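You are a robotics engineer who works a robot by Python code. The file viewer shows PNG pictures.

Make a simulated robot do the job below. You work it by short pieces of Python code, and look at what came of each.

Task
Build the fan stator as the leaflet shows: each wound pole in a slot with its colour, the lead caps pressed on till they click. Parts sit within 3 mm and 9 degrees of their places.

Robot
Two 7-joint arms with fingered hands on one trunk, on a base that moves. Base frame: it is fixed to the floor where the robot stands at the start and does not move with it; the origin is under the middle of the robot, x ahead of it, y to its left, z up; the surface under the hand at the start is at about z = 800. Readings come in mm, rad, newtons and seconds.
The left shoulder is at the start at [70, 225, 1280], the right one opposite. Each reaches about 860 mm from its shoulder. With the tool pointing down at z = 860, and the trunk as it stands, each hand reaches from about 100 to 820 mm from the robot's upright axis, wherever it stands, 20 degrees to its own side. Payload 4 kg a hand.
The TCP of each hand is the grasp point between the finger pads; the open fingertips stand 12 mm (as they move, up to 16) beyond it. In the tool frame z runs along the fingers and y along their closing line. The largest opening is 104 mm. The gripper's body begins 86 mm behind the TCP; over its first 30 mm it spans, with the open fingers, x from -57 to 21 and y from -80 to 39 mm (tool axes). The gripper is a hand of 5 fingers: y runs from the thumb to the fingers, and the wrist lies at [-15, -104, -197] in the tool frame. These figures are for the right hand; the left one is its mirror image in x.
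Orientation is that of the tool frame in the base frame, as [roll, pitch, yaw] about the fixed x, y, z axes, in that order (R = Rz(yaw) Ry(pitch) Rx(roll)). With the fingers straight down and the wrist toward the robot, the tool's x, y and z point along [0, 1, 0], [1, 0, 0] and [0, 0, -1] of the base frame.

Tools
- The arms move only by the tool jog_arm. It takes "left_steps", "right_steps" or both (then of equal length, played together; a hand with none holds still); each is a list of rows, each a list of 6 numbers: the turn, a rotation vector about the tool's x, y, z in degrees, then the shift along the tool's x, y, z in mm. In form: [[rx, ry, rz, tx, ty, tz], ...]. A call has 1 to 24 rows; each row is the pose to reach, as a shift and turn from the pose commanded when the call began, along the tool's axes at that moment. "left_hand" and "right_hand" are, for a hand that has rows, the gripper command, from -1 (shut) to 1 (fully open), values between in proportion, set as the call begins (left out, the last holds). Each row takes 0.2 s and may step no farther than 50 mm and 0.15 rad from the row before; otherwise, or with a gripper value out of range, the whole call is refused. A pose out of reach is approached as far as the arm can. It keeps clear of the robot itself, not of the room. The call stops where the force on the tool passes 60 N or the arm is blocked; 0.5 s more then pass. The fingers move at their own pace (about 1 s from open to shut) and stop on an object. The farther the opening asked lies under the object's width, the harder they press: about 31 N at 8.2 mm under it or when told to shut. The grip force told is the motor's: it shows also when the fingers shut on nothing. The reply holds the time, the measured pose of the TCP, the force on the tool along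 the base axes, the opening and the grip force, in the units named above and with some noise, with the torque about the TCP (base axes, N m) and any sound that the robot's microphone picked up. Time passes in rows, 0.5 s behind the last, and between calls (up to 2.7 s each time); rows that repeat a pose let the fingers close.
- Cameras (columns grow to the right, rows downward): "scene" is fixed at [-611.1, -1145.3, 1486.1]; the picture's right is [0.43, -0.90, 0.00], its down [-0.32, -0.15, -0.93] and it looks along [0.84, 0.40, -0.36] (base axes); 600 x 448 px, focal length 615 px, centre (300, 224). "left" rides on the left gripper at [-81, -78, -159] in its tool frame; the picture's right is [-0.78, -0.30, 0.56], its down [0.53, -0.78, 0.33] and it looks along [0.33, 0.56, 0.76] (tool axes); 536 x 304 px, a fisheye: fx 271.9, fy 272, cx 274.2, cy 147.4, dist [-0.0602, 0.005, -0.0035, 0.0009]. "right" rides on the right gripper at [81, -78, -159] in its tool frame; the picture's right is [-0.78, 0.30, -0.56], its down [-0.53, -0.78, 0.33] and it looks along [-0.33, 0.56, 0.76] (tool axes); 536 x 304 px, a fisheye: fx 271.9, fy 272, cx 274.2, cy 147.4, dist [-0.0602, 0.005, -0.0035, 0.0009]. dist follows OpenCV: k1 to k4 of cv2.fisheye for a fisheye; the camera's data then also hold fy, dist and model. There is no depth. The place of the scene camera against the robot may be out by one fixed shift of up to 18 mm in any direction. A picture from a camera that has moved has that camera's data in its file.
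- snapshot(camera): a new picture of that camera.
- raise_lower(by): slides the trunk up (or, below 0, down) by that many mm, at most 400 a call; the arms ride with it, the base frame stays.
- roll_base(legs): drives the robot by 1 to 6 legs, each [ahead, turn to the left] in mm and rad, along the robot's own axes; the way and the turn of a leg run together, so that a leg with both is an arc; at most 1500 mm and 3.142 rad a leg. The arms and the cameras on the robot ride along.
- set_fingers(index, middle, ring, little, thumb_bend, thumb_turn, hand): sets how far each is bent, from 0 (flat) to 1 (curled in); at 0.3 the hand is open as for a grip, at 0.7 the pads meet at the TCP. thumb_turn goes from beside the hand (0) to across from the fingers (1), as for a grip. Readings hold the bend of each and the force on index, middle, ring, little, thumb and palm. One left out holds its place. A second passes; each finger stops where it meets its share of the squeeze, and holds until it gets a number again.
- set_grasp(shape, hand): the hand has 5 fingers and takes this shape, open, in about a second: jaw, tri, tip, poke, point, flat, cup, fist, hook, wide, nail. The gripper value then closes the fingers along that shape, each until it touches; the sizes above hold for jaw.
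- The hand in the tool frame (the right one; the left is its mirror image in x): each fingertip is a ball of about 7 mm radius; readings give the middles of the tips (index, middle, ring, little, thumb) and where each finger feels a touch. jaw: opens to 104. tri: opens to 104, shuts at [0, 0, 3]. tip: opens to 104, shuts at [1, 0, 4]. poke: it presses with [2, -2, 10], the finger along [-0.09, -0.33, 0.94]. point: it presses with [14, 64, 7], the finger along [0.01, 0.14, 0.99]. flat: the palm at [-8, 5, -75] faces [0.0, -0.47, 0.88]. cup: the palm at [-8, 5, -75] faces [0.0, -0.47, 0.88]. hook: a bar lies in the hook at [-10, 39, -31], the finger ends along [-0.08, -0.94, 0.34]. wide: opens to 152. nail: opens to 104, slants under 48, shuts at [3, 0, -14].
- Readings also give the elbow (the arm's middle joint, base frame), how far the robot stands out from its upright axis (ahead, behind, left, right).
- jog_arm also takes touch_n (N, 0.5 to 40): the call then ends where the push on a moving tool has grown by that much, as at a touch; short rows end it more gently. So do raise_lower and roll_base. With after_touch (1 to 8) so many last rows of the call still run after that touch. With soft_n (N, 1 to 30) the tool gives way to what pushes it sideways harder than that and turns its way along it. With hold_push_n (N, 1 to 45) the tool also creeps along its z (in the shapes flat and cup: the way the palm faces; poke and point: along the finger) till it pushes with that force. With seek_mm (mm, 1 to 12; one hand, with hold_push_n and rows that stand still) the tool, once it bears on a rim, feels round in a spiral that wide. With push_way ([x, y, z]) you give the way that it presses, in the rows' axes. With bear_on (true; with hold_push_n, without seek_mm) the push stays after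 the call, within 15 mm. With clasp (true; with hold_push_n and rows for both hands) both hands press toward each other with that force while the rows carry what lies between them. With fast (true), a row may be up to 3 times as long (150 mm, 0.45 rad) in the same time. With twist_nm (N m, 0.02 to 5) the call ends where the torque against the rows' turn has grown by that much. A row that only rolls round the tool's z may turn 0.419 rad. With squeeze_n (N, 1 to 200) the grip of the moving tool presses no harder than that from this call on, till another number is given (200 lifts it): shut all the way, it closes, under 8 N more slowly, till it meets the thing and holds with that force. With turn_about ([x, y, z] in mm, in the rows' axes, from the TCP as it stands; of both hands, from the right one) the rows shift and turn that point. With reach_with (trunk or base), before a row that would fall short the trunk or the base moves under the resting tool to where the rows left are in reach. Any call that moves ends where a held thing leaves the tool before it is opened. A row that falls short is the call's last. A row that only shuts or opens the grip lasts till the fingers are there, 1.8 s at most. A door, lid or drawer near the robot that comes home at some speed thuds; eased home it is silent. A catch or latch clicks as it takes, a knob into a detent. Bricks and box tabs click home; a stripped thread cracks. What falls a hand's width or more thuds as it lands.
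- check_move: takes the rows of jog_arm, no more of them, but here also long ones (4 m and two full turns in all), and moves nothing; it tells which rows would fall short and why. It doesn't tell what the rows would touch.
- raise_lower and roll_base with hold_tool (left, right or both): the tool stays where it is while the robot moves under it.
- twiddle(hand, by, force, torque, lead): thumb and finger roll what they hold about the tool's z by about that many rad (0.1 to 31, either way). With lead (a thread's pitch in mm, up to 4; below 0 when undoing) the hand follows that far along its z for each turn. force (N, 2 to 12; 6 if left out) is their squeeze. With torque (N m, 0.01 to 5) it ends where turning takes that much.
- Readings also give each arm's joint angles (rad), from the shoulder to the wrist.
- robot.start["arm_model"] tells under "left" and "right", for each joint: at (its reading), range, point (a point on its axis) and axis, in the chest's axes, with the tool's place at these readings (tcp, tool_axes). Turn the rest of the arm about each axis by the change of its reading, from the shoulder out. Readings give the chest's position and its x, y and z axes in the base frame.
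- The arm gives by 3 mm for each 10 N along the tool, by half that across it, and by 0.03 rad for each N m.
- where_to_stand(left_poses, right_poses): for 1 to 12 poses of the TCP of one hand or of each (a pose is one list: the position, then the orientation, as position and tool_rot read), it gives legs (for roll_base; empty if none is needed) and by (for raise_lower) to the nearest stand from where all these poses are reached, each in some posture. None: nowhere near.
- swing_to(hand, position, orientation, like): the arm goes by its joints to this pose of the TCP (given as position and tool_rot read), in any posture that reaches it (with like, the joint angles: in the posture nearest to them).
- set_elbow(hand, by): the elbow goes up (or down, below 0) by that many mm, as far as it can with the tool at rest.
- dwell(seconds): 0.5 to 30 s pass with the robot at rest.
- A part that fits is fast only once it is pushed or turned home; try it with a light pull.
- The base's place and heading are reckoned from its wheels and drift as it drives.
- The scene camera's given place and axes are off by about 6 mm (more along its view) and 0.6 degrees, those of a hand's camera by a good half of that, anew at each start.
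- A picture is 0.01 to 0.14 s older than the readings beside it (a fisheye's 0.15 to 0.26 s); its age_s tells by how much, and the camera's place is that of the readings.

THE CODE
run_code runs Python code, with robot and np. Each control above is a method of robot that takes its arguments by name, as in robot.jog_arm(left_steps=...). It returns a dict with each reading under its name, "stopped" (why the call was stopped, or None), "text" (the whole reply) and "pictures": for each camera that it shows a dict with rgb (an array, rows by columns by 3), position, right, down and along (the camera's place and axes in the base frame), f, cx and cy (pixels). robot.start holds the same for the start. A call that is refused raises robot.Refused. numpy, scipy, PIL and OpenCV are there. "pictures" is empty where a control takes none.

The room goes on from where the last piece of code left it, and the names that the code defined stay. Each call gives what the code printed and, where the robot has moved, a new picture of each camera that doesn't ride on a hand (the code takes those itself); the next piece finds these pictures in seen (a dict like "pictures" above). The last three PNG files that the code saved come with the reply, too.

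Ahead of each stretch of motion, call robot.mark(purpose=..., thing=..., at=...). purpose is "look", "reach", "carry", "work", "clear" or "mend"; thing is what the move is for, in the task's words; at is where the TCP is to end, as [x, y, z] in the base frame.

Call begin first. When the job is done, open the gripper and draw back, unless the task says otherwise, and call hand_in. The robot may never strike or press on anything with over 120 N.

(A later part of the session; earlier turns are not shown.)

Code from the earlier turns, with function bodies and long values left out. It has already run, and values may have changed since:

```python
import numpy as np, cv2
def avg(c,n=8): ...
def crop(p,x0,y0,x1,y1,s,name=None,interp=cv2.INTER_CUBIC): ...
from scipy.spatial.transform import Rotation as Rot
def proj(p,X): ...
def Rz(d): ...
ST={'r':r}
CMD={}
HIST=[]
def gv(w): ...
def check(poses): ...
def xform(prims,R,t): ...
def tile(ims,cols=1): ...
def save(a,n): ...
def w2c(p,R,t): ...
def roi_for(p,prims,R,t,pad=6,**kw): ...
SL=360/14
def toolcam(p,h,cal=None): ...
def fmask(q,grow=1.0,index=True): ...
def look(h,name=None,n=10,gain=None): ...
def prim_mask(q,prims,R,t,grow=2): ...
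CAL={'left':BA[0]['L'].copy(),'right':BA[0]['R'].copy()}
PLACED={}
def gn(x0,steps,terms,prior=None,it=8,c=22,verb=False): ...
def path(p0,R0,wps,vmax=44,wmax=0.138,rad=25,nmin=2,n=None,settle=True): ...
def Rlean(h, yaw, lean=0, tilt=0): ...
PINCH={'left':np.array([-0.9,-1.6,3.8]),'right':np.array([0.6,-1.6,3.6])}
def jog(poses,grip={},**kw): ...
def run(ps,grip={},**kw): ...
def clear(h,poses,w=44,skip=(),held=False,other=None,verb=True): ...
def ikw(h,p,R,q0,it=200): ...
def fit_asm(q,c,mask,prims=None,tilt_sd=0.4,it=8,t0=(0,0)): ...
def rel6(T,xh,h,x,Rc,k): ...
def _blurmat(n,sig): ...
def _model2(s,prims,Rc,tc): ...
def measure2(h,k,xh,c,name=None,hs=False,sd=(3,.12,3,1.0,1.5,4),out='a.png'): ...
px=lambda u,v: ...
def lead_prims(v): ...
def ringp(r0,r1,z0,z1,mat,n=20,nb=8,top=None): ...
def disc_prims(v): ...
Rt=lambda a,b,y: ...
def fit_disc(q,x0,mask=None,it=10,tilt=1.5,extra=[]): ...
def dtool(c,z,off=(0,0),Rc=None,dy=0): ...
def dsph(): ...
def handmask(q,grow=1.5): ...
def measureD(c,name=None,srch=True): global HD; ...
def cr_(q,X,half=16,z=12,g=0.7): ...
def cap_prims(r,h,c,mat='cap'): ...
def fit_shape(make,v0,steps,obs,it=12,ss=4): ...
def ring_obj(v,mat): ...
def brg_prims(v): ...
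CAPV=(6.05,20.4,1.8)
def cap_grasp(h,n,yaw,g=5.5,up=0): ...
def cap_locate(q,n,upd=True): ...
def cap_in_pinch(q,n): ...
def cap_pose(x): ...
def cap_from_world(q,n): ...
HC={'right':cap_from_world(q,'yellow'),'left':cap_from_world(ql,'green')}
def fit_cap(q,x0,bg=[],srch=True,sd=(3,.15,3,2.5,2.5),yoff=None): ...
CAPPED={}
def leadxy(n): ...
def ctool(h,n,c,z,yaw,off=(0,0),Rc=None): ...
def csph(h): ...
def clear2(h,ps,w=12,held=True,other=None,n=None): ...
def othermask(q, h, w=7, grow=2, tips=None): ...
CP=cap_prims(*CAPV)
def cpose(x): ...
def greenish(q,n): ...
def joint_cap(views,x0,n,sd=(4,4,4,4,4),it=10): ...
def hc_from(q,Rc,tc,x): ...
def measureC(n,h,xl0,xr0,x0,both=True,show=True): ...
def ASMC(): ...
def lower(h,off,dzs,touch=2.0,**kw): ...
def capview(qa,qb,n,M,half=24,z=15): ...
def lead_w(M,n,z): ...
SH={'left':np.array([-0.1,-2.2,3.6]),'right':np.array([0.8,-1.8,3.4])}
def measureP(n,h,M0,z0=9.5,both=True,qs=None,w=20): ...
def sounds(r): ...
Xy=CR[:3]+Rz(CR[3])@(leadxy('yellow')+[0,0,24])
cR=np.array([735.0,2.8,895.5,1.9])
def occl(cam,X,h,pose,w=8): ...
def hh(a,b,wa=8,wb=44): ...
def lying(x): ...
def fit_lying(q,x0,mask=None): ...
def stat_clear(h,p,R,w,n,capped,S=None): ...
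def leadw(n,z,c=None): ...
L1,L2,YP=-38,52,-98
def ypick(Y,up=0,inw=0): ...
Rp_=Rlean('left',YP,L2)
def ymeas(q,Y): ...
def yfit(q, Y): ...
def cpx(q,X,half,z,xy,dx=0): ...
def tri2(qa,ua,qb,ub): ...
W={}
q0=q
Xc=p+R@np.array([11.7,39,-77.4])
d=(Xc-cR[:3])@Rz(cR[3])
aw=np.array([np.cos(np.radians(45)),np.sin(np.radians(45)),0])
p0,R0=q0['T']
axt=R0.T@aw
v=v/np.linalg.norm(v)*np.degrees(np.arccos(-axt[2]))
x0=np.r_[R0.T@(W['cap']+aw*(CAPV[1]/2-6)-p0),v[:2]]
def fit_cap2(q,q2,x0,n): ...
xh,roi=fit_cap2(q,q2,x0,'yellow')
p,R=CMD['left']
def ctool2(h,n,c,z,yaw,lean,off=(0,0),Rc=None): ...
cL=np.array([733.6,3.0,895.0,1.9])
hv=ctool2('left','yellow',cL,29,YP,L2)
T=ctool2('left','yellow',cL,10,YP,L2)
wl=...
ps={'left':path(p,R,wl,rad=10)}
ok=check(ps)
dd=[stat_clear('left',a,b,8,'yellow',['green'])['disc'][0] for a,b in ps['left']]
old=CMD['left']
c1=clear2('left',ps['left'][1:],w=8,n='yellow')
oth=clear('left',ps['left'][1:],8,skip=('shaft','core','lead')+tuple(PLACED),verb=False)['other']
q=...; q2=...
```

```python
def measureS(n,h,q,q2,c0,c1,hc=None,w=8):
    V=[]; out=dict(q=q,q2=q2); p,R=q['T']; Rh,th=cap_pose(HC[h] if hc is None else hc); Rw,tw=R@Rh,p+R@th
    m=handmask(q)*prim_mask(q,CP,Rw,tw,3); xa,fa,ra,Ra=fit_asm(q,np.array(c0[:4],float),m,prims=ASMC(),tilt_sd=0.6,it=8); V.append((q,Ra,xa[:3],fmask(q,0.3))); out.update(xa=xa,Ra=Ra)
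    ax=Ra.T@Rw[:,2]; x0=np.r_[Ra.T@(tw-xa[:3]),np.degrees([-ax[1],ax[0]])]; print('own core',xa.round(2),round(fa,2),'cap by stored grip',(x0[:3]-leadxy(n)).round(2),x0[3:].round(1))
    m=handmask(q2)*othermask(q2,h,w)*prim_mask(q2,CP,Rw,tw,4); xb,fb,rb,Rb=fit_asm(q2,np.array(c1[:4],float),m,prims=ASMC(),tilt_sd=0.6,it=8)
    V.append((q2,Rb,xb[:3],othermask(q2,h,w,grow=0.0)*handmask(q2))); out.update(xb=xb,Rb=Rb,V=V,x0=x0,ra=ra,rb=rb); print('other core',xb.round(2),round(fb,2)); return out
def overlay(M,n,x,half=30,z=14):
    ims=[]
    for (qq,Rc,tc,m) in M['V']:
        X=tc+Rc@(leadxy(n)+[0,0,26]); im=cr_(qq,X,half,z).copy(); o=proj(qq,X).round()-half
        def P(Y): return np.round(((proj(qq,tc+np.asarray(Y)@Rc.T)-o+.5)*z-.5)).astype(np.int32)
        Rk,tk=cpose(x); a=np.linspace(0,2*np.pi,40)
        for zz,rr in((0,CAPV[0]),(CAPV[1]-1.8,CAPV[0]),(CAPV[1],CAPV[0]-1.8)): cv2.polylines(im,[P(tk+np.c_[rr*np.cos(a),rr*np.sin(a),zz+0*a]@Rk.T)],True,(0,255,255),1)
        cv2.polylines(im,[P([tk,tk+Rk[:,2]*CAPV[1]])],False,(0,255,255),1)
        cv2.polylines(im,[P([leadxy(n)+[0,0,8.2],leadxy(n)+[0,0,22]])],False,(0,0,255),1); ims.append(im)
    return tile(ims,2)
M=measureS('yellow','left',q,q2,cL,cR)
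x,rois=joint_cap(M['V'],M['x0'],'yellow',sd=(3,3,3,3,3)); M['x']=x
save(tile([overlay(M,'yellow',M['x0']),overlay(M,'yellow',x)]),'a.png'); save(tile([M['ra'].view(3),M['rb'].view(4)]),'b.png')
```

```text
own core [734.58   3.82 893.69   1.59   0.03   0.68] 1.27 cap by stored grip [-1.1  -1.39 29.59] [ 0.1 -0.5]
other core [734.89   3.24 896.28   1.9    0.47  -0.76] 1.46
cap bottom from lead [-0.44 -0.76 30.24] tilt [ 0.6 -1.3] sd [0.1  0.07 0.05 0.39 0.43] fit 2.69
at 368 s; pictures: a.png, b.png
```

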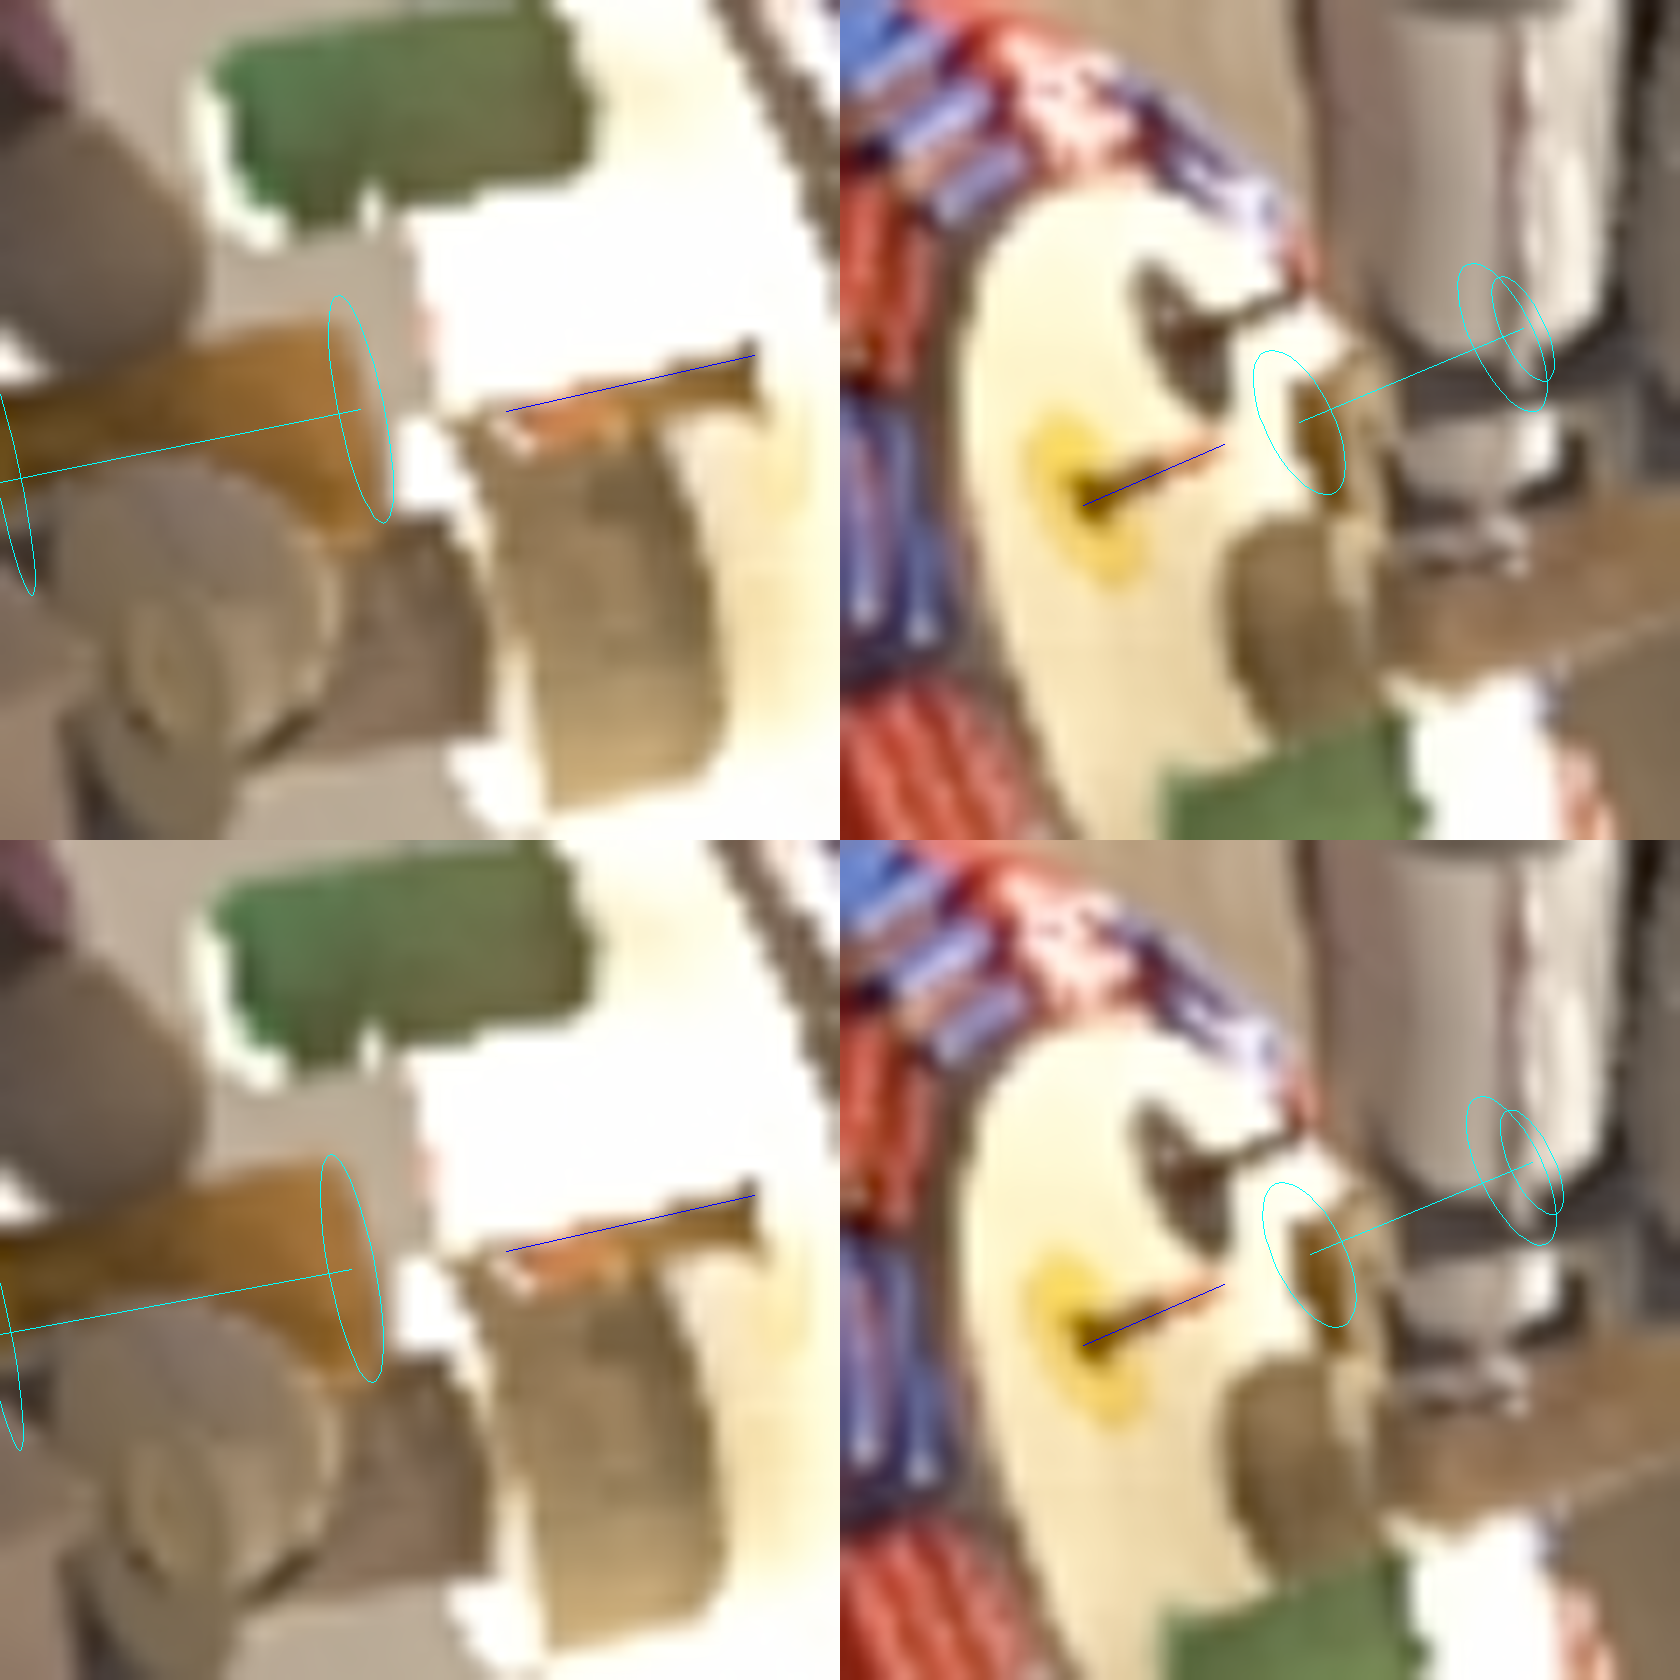

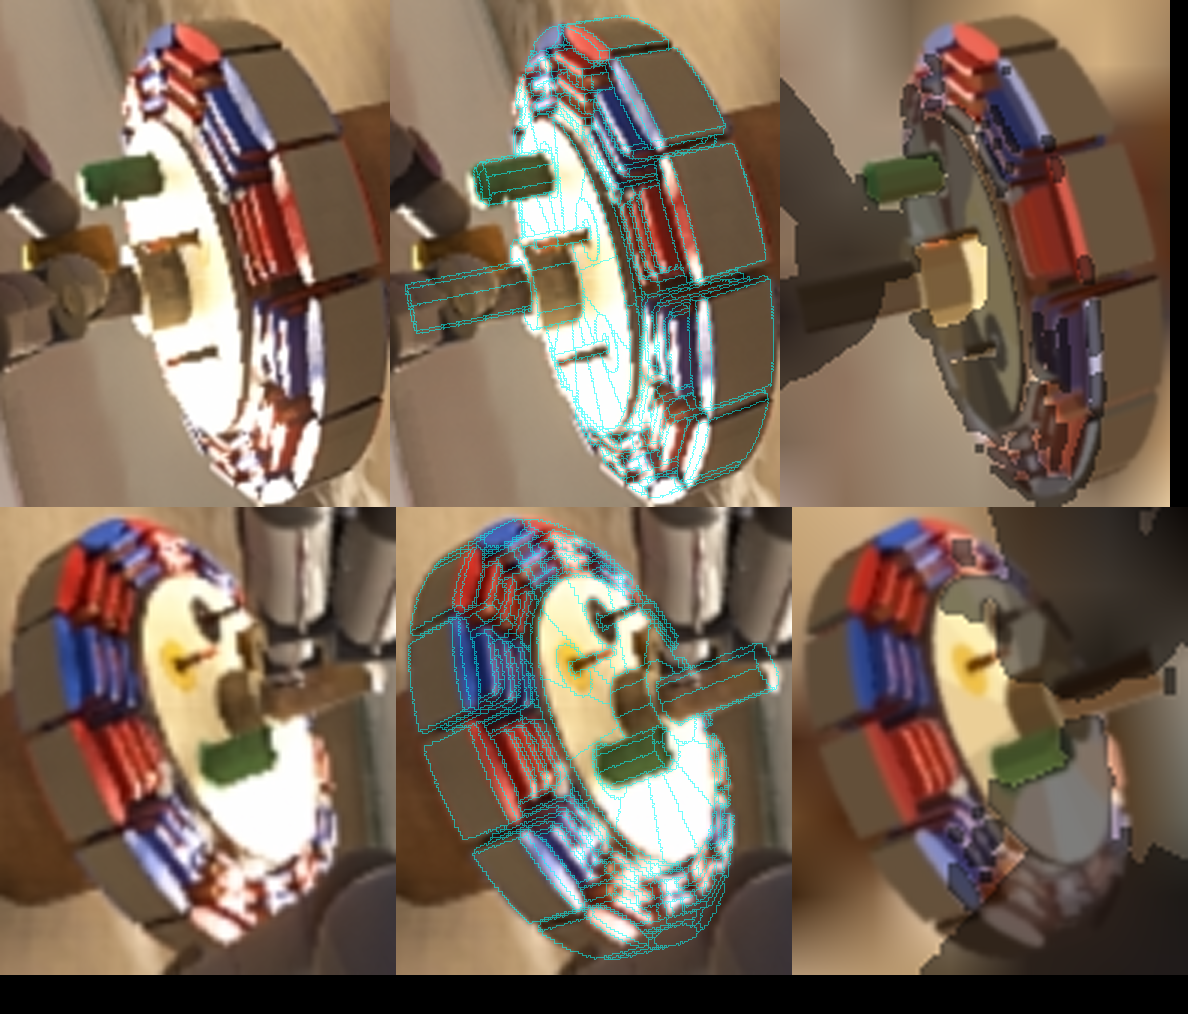

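```python
p,R=CMD['left']; t_=p+[0.1,2.3,-6.3]
r=jog({'left':[(p+[0.1,1.8,-2.5],R),(p+[0.1,2.3,-5.3],R),(t_,R)]},touch_n=1.5); print(r['left_fingertips'],r['left_finger forces'],r.get('left_touch'),r['left_bend'])
q=look('left','LyC2',n=6); q2=look('right','RyC2',n=6)
M=measureS('yellow','left',q,q2,M['xa'],M['xb'])
save(overlay(M,'yellow',M['x0'],26,16),'a.png'); save(tile([cr_(v[0],v[2]+v[1]@(leadxy('yellow')+[0,0,26]),26,16,1.0) for v in M['V']],2),'b.png')
```

```text
L at [699.7   7.5 932.8] d [ 0.6 -0.8 -0.6] dR [ 0.07  0.07 -0.05] F [0.2, -0.3, -0.4] w 3.7 g 5.1
  t 369.6 stop None chest z 1172.7 
[[-0.9, 8.6, 4.7], [9.5, -3.5, -55.5], [24.3, -5.2, -64.4], [36.0, -5.3, -69.0], [0.1, -12.3, 2.2]] [3.8, 0.0, 0.0, 0.1, 3.7, 0.0] [[-0.6, 2.9, 6.0], None, None, None, [1.2, -7.4, 6.1]] [0.67, 0.99, 1.0, 1.0, 0.67, 1.0]
own core [734.44   3.96 894.09   1.63  -0.01  -0.12] 1.3 cap by stored grip [-0.21  0.73 22.98] [0.2 0.3]
other core [734.8    3.21 896.12   1.97  -0.03   0.01] 1.53
at 370 s; pictures: scene, a.png, b.png
```

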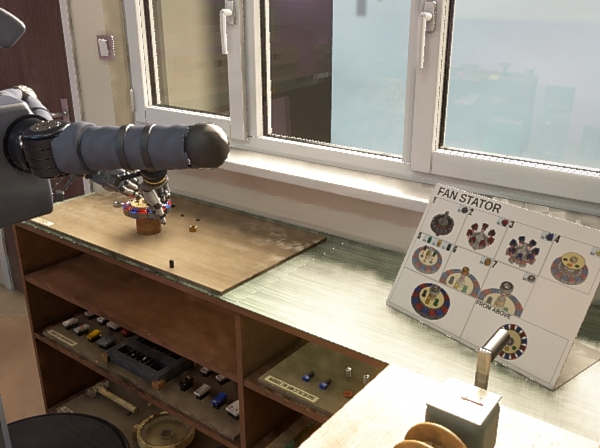

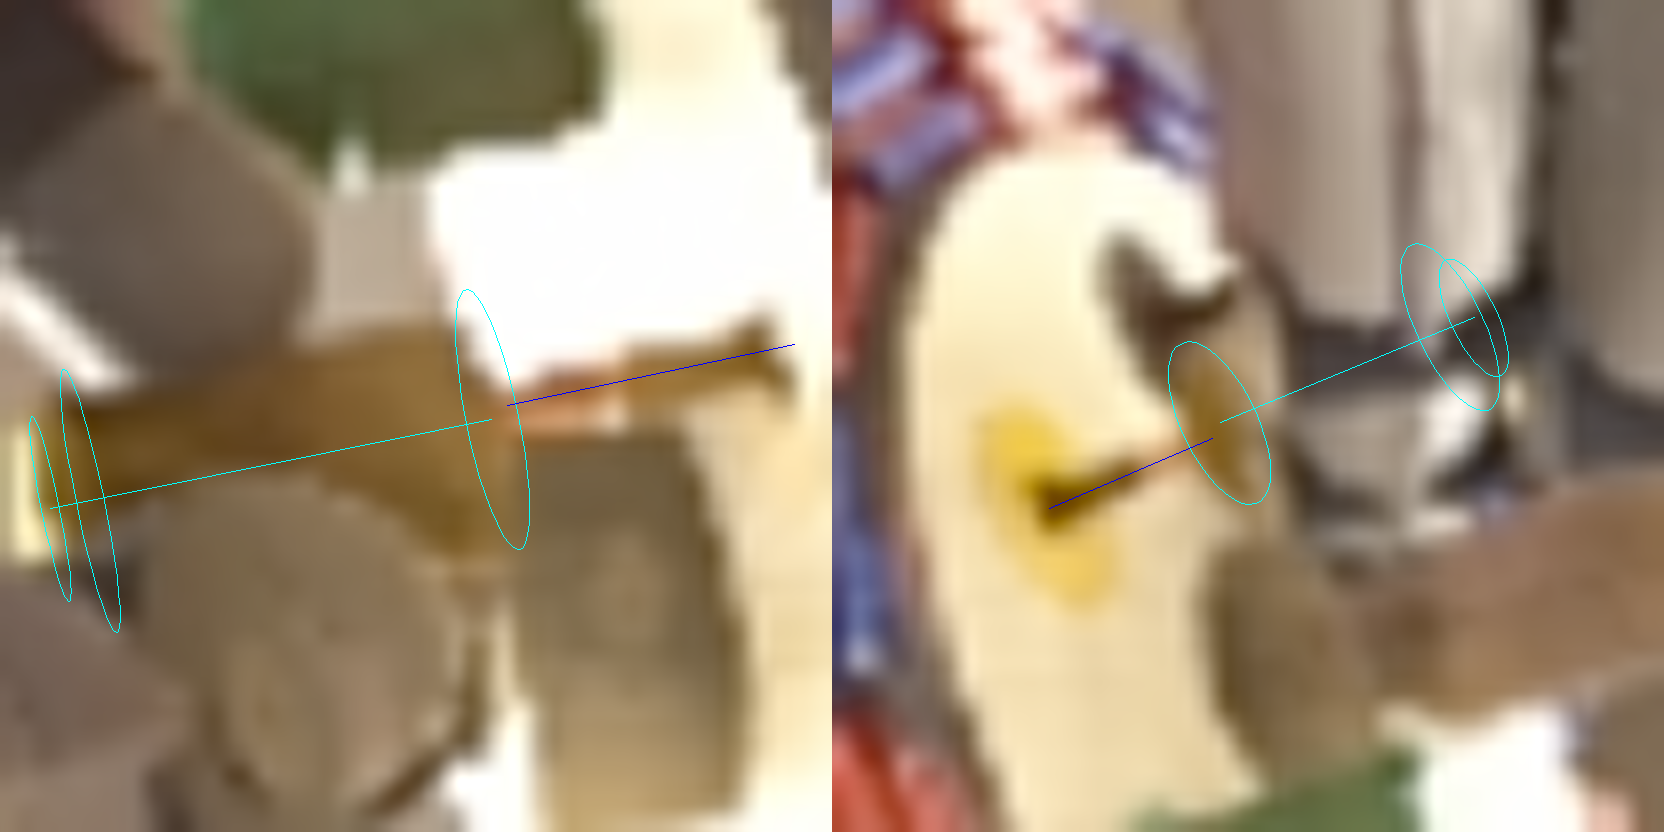

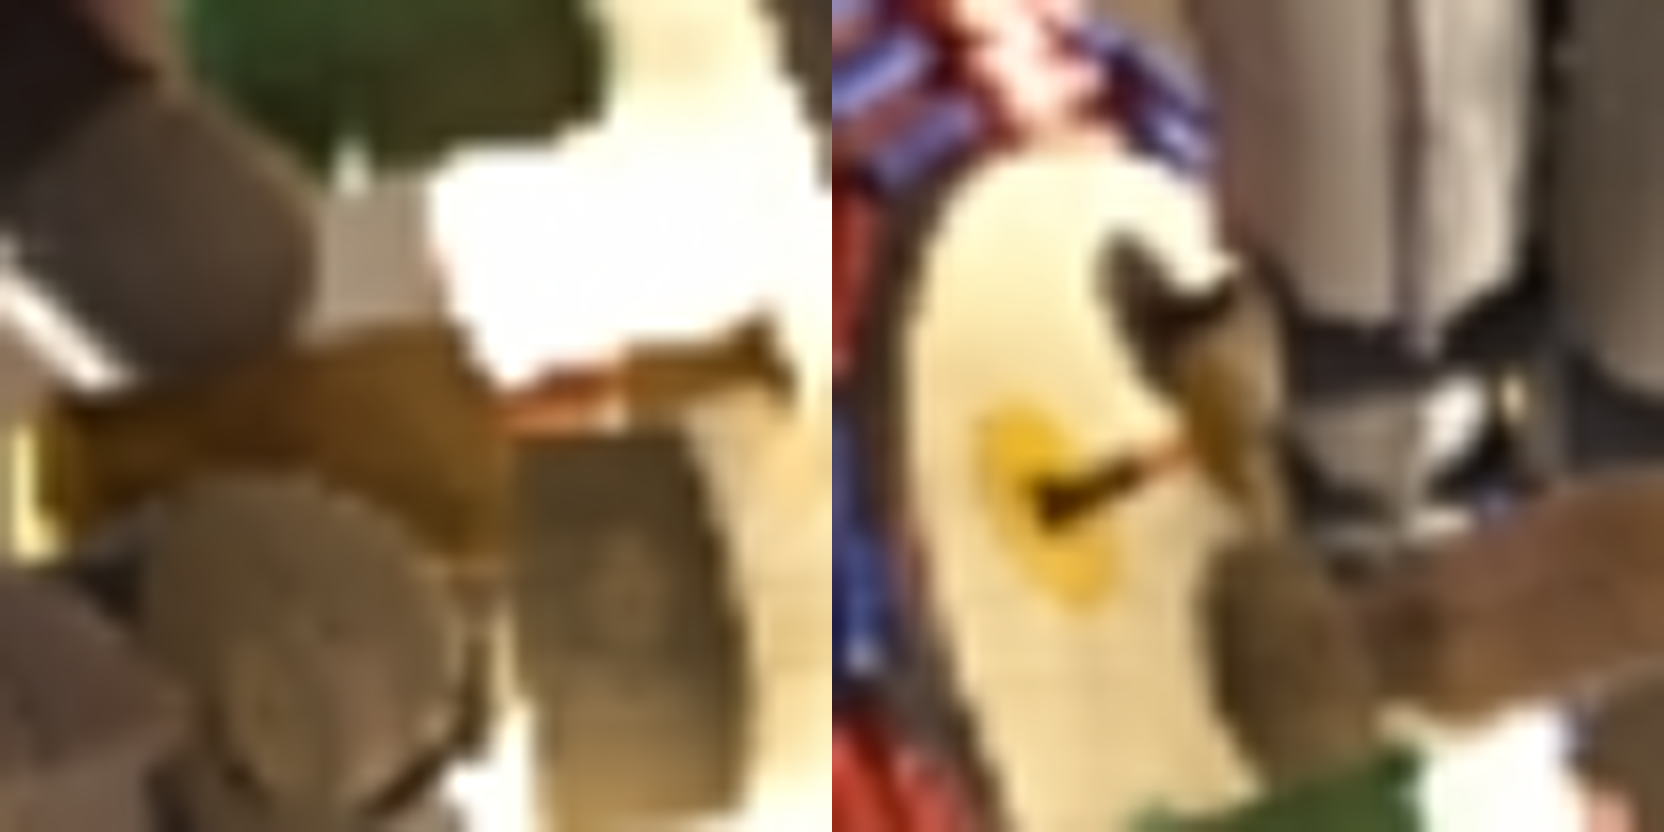

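```python
r=lower('left',(-0.4,-1.1),[0.3,1.0,1.8,2.7,3.7,5,6.5,8,9.5,11,12,13,13.6],1.6); print(r['left_fingertips'])
q=look('left','LyC3',n=6); q2=look('right','RyC3',n=6)
save(tile([cr_(v,Xy-[0,0,5],28,15,0.85) for v in (q,q2)],2),'b.png')
```

```text
L at [698.7   7.6 921.1] d [-0.1  0.4  1.6] dR [0.1  0.12 0.04] F [0.2, -0.1, 0.6] w 3.3 g 4.5
  t 372.7 stop stopped in row 13 (left hand): the force on the tool changed by as much as was asked; the commanded pose now l chest z 1172.6 
  went [ -0.5  -0.7 -12. ] [3.8, 0.1, 0.1, 0.1, 4.2, 0.1] [[-0.2, 4.7, 6.9], None, None, None, [0.9, -7.4, 6.0]]
[[-0.9, 8.6, 4.7], [9.5, -3.5, -55.5], [24.3, -5.2, -64.4], [36.0, -5.3, -69.0], [-0.7, -11.5, 3.7]]
at 373 s; pictures: scene, b.png
```

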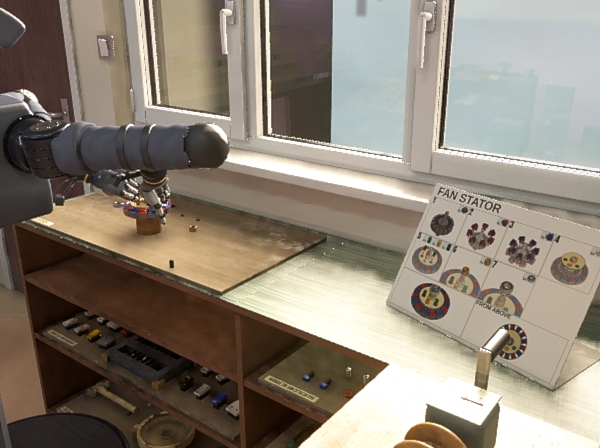

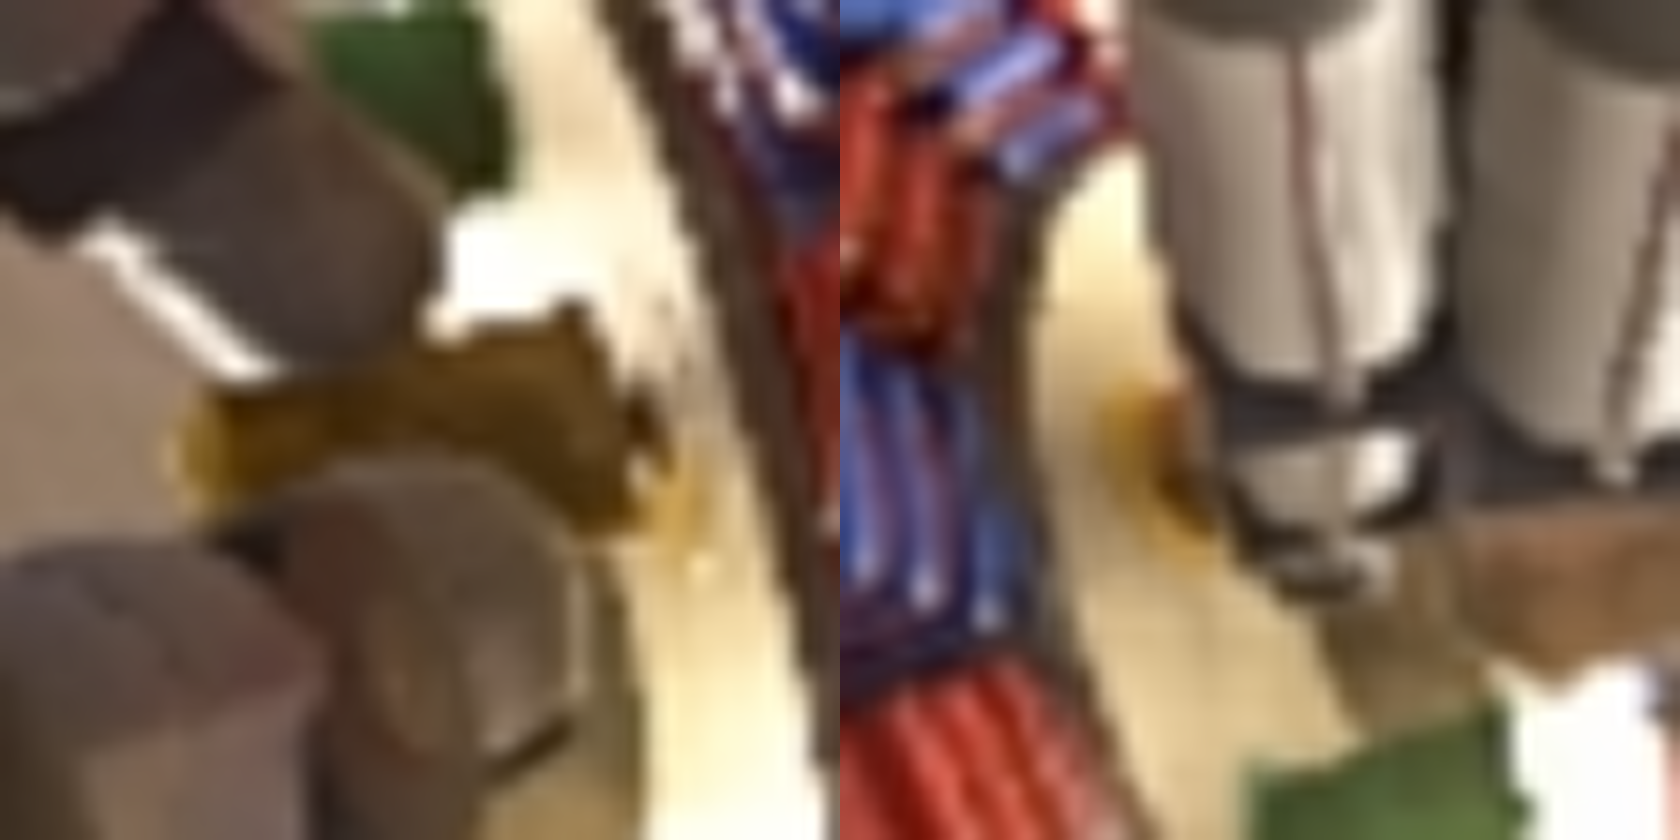

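```python
p,R=CMD['left']; top=leadw('yellow',30.8,np.array([734.0,3.4,894.8,1.8])); print(top,q['T'][0]+q['T'][1]@cap_pose(HC['left'])[1])
Rp=Rlean('left',-88,3,-6); tgt=top+[0,0,14.0]-Rp@SH['left']; pin=p+R@PINCH['left']
def bypinch(h,seq,P=None): return [(np.array(x)-R_@PINCH[h],R_) for x,R_ in seq]
wl=[(p+[0,0,15],Rlean('left',-97,46,-3)),(tgt+[0,0,1.5],Rlean('left',-94,28,-5)),(tgt,Rp)]
pl=[(p+[0,0,0.5],R)]+path(p,R,wl,rad=5); ps={'left':pl}; ok=check(ps); c1=clear2('left',pl,w=17,held=False,n='yellow'); print(len(pl),ok[:30],[a.round(0).tolist() for a,b in pl])
oth=clear('left',pl,17,skip=('shaft','core','lead')+tuple(PLACED),verb=False)['other']; print(oth)
if ok.startswith('every') and min(v[0] for v in c1.values())>3 and oth[0]>20:
    robot.mark(purpose='reach',thing='yellow lead cap',at=tgt.round(0).tolist())
    r=jog(ps,{'left':gv(17)}); print(r['left_fingertips'])
    M=measureP('yellow','left',M,z0=10.3,w=17); save(capview(M['q'],M['q2'],'yellow',M,32,12),'b.png')
```

```text
[704.55719508   9.15510544 925.6       ] [704.16694665   9.94101265 904.97336409]
left {'green': (6.3, 0, 0), 'disc': (8.7, 0, 15), 'black': (14.9, 0, 15), 'shaft': (17.0, 9, 0), 'hub': (17.1, 0, 15)}
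10 every row is in reach
left fin [[699.0, 8.0, 922.0], [699.0, 8.0, 928.0], [700.0, 8.0, 937.0], [702.0, 7.0, 941.0], [705.0, 7.0, 944.0], [705.0, 7.0, 944.0], [705.0, 7.0, 944.0], [705.0, 7.0, 943.0], [705.0, 7.0, 943.0], [705.0, 7.0, 943.0]]
(55.7, 2, 3)
L at [707.4   6.3 944.9] d [ 2.6 -1.   1.8] dR [0.01 0.03 0.05] F [-0.1, 0.0, 0.4] w 14.6 g 0.1
  t 375.7 stop None chest z 1171.8 
[[-0.5, 14.8, 3.2], [9.1, -4.2, -47.7], [25.1, -7.1, -54.6], [35.6, -8.1, -61.6], [-0.3, -16.0, 2.6]]
own core [734.38   4.09 893.32   1.68   0.19   0.15] 2.16
other core [734.81   3.21 895.91   2.04   0.27  -0.12] 1.46
cap bottom from lead [-0.23 -0.35  9.79] tilt [-0.53  0.54] sd [0.07 0.06 0.07 0.23 0.26] fit 2.23
index, thumb from lead foot [[  0.1 -17.1  45.3]
 [  0.1  13.5  49. ]] cap top 30.2
at 376 s; pictures: scene, a.png, b.png
```

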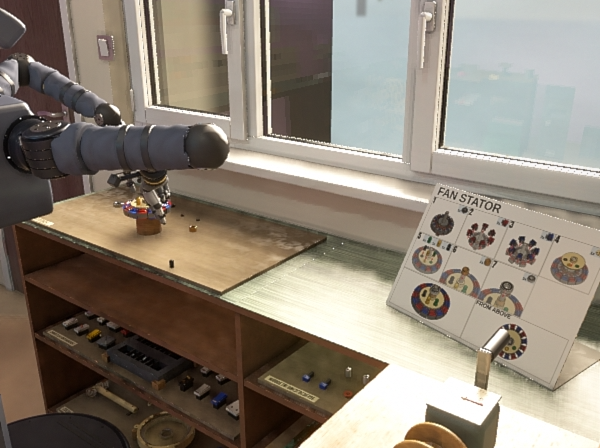

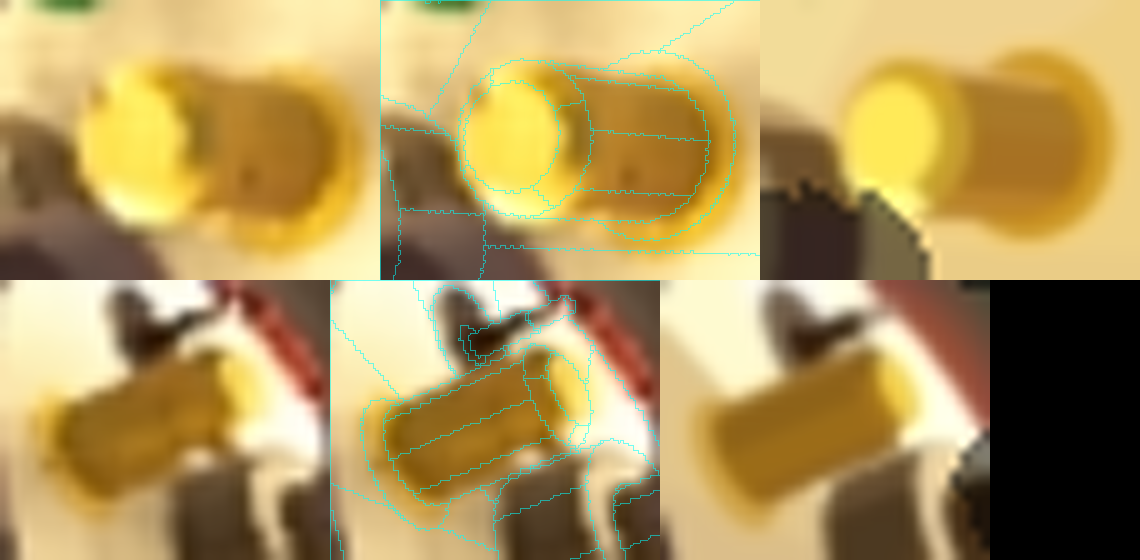

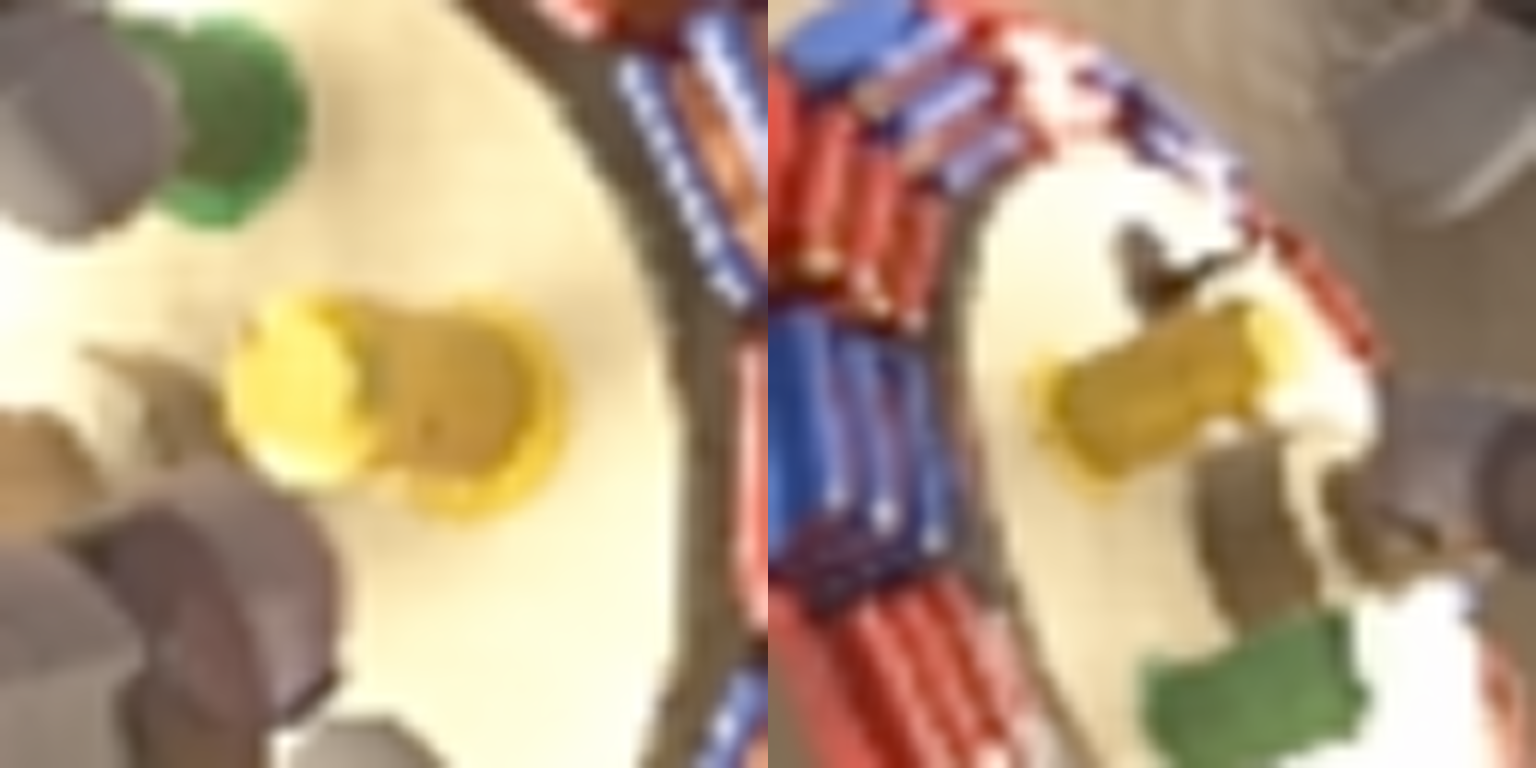

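```python
robot.mark(purpose='work',thing='yellow lead cap',at=(CMD['left'][0]-[0,0,10]).round(0).tolist())
def press(h,off,dzs,touch=22):
    p,R=CMD[h]; ps=[(p+[off[0],off[1],-z],R) for z in dzs]; r=jog({h:ps},{h:-1},touch_n=touch,squeeze_n=22)
    if r['stopped'] is None: CMD[h]=(ps[-1][0].copy(),R.copy())
    print(sounds(r),r[h+'_fingertips'][::4],r[h+'_finger forces'],r.get(h+'_touch')); return r
r=press('left',(0.5,1.8),[0.8,2.5,5,7.2,8.7,10.1,11.5,12.9,14.2,15.5,16.7,17.7,18.4,18.4])
qa=avg('left',4); qb=avg('right',4)
save(tile([capview(M['q'],M['q2'],'yellow',M),capview(qa,qb,'yellow',M)]),'a.png')
```

```text
L at [705.3   4.6 931.5] d [-0.7 -4.2  6.5] dR [-0.54 -0.3   0.01] F [-1.5, -3.7, 14.6] w 0.1 g 5.4
  t 379.0 stop None chest z 1171.0 {'heard': 'snap'}
{'heard': 'snap'} [[-2.6, 0.1, 2.7], [6.1, -5.7, 3.8]] [21.3, 0.0, 0.0, 0.1, 0.0, 0.0] [[1.0, 0.2, 7.2], None, None, None, None]
at 379 s; pictures: scene, a.png
```

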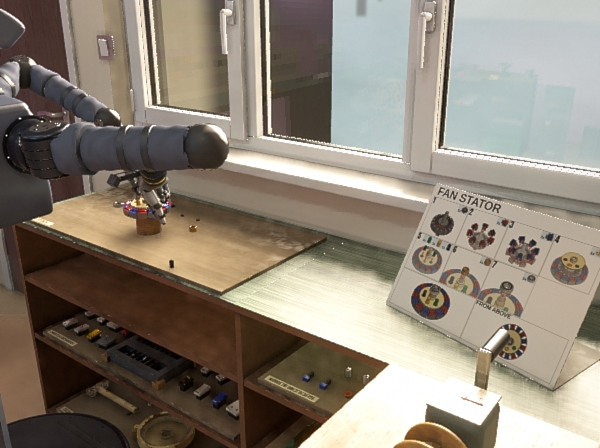

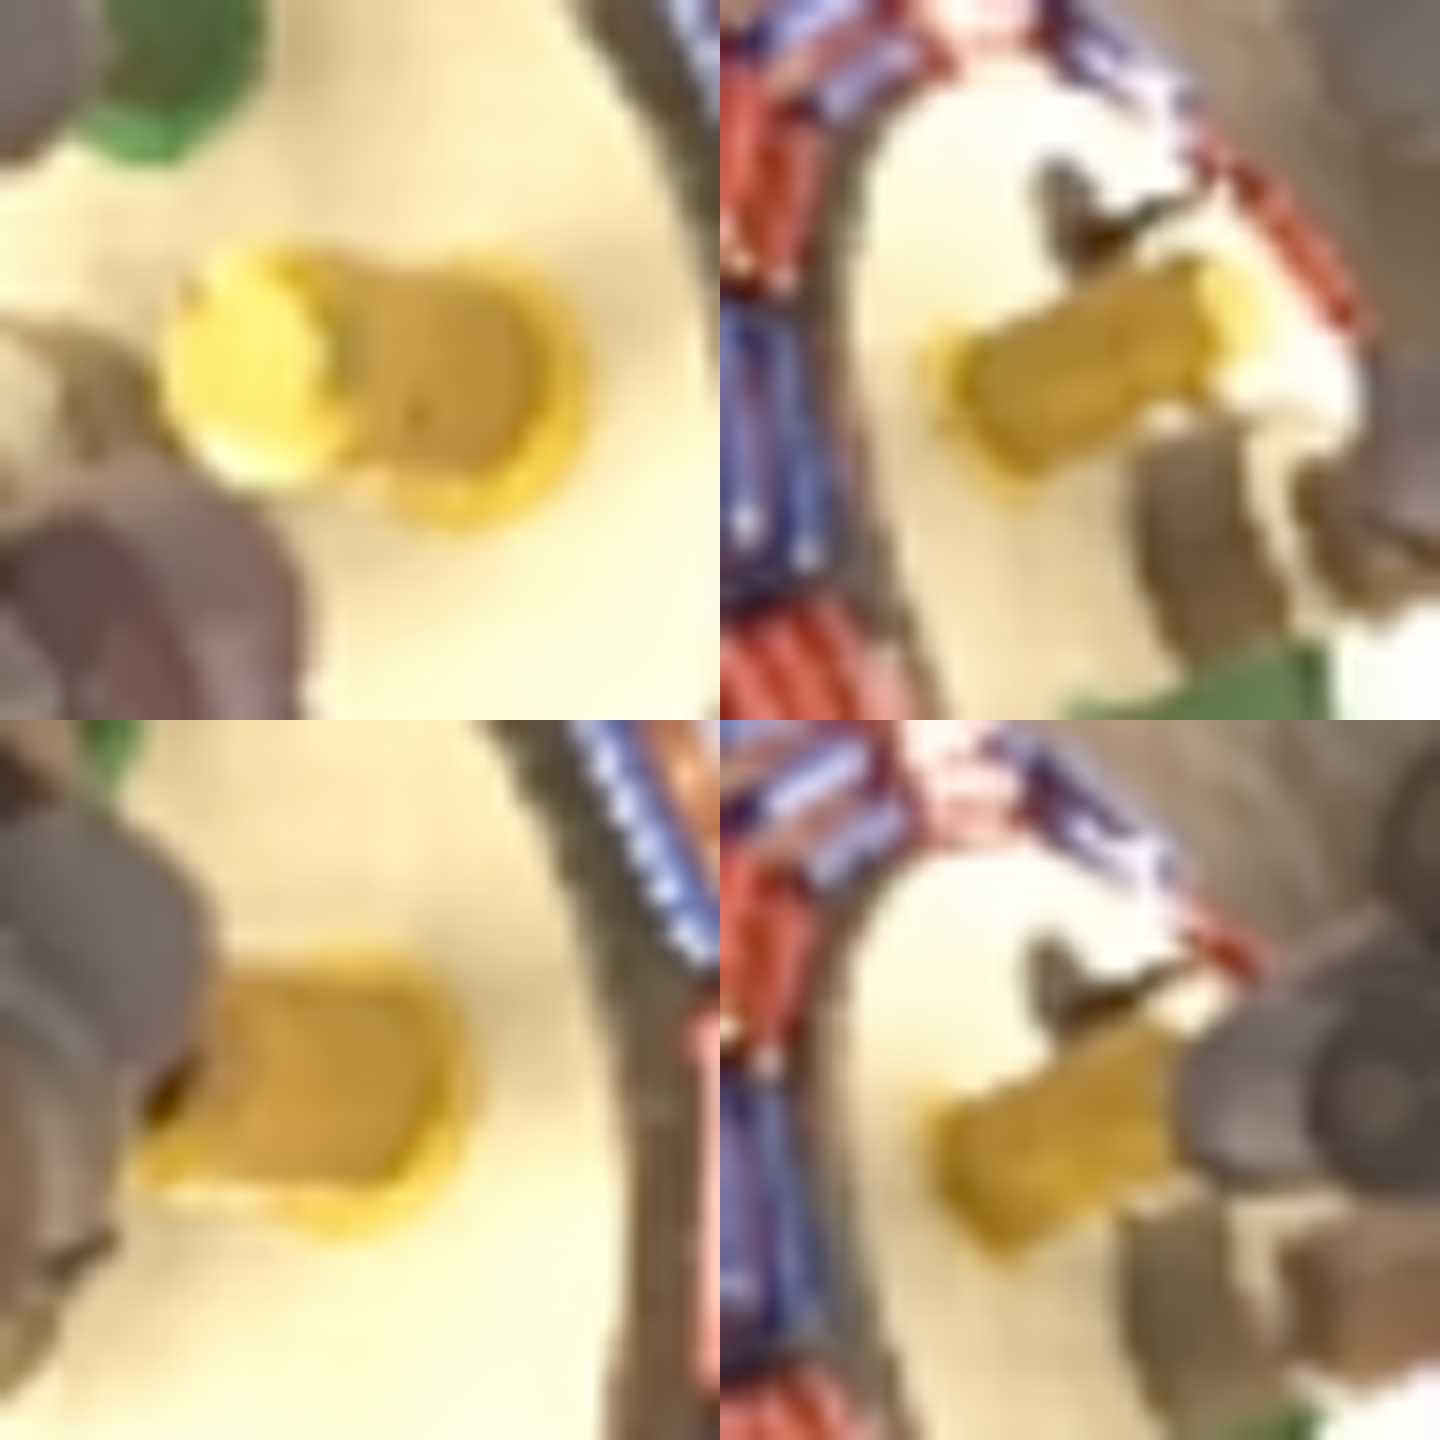

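```python
CAPPED['yellow']=8.3
pL,RL=CMD['left']; pR,RR=CMD['right']
WL=(np.array([825,170,925.]),Rlean('left',-50,-10))
wl=[(pL+[-2,2,42],RL),(np.array([725,60,985.]),Rlean('left',-75,0)),(np.array([785,130,965.]),Rlean('left',-58,-6)),WL]
YK=42; hvK=cap_grasp('right','black',YK,g=5.5,up=19)
wr=[(np.array([572,-195,890.]),Rlean('right',46,15)),hvK]
pl=path(pL,RL,wl); pr=path(pR,RR,wr); ps={'left':pl,'right':pr+[pr[-1]]*(len(pl)-len(pr))}
ok=check(ps); c1=clear2('left',pl[1:],w=30,held=False,other=ps['right'],n='yellow'); c2=clear('right',ps['right'],30,other=pl); print(len(pl),len(pr),ok[:30],c1)
hk=ctool('right','black',cR,27,-1); pc=path(*hvK,[(np.array([590,-160,920.]),Rlean('right',30,15)),(np.array([680,-10,975.]),Rlean('right',5,15)),hk]); print(check({'right':pr[::2]+[pr[-1]]+pc})[:200])
```

```text
left {'green': (6.9, 0, 0), 'shaft': (10.4, 0, 0), 'hub': (17.4, 0, 0), 'black': (22.3, 0, 15)}
right clearance {'black': (12.4, 4, 15)}
9 5 right hand would fall short: r {'shaft': (10.4, 0, 0), 'hub': (17.4, 0, 0), 'disc': (25.7, 0, 0), 'black': (22.3, 0, 15), 'green': (6.9, 0, 0)}
right hand would fall short: row 2, 3, 4, 5, 6, 7, 8, 9, 10, 11, 12, 13, 14 (row 2: joint 4 at its end (1 is at the shoulder); short by 60.0 mm and 0.122 rad; the last pose is in reach with the trunk
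at 379 s; pictures: scene
```

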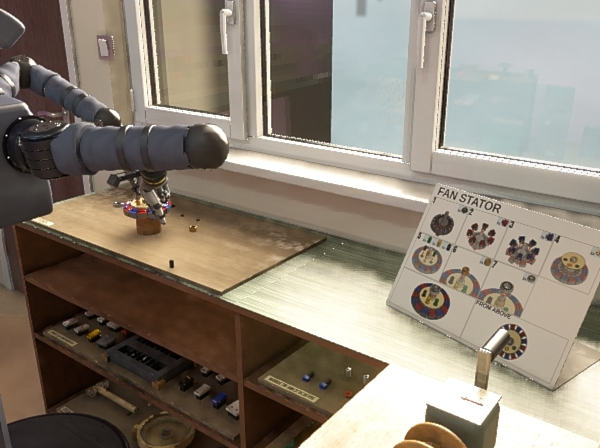

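```python
r=ST['r']; cpos=np.array(r['chest position']); qR=np.array(r['right_joint angles']); print(qR)
for yaw in (50,60,70,80,90,100,110):
    T=cap_grasp('right','black',yaw,g=5.5,up=19); Tg=cap_grasp('right','black',yaw); q_,e,Ps=ikw('right',*T,qR)
    pr=path(pR,RR,[(np.array([575,-192,895.]),Rlean('right',56+(yaw-56)*.75,15)),T,Tg]); print(yaw,q_.round(2),round(e,1),check({'right':pr})[:130].replace('\n',' '))
```

```text
[ 1.758  1.157 -2.056  2.459  0.927 -0.74   0.3  ]
50 [ 1.51  1.56 -2.11  2.46  0.79 -0.56  0.04] 10.6 right hand would fall short: row 3 (row 3: joint 4 at its end (1 is at the shoulder); short by 35.0 mm and 0.035 rad; another post
60 [ 1.7   1.58 -2.26  2.44  1.07 -0.53 -0.34] 0.0 every row is in reach right fingertips at the last pose, as now bent (base frame): [[563.0, -198.0, 829.0], [547.0, -218.0, 881.0]
70 [ 1.75  1.57 -2.28  2.38  1.4  -0.55 -0.76] 0.0 every row is in reach right fingertips at the last pose, as now bent (base frame): [[560.0, -196.0, 829.0], [547.0, -219.0, 881.0]
80 [ 1.83  1.53 -2.34  2.32  1.67 -0.6  -1.12] 0.2 every row is in reach right fingertips at the last pose, as now bent (base frame): [[556.0, -195.0, 829.0], [547.0, -220.0, 881.0]
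90 [ 1.99  1.47 -2.5   2.26  1.88 -0.65 -1.41] 0.1 every row is in reach right fingertips at the last pose, as now bent (base frame): [[552.0, -195.0, 829.0], [547.0, -221.0, 880.0]
100 [ 2.01  1.4  -2.52  2.21  2.04 -0.73 -1.65] 0.0 every row is in reach right fingertips at the last pose, as now bent (base frame): [[548.0, -195.0, 829.0], [548.0, -221.0, 881.0]
110 [ 2.01  1.32 -2.51  2.15  2.16 -0.81 -1.85] 0.0 every row is in reach right fingertips at the last pose, as now bent (base frame): [[544.0, -196.0, 829.0], [548.0, -222.0, 881.0]
at 379 s; pictures: scene
```

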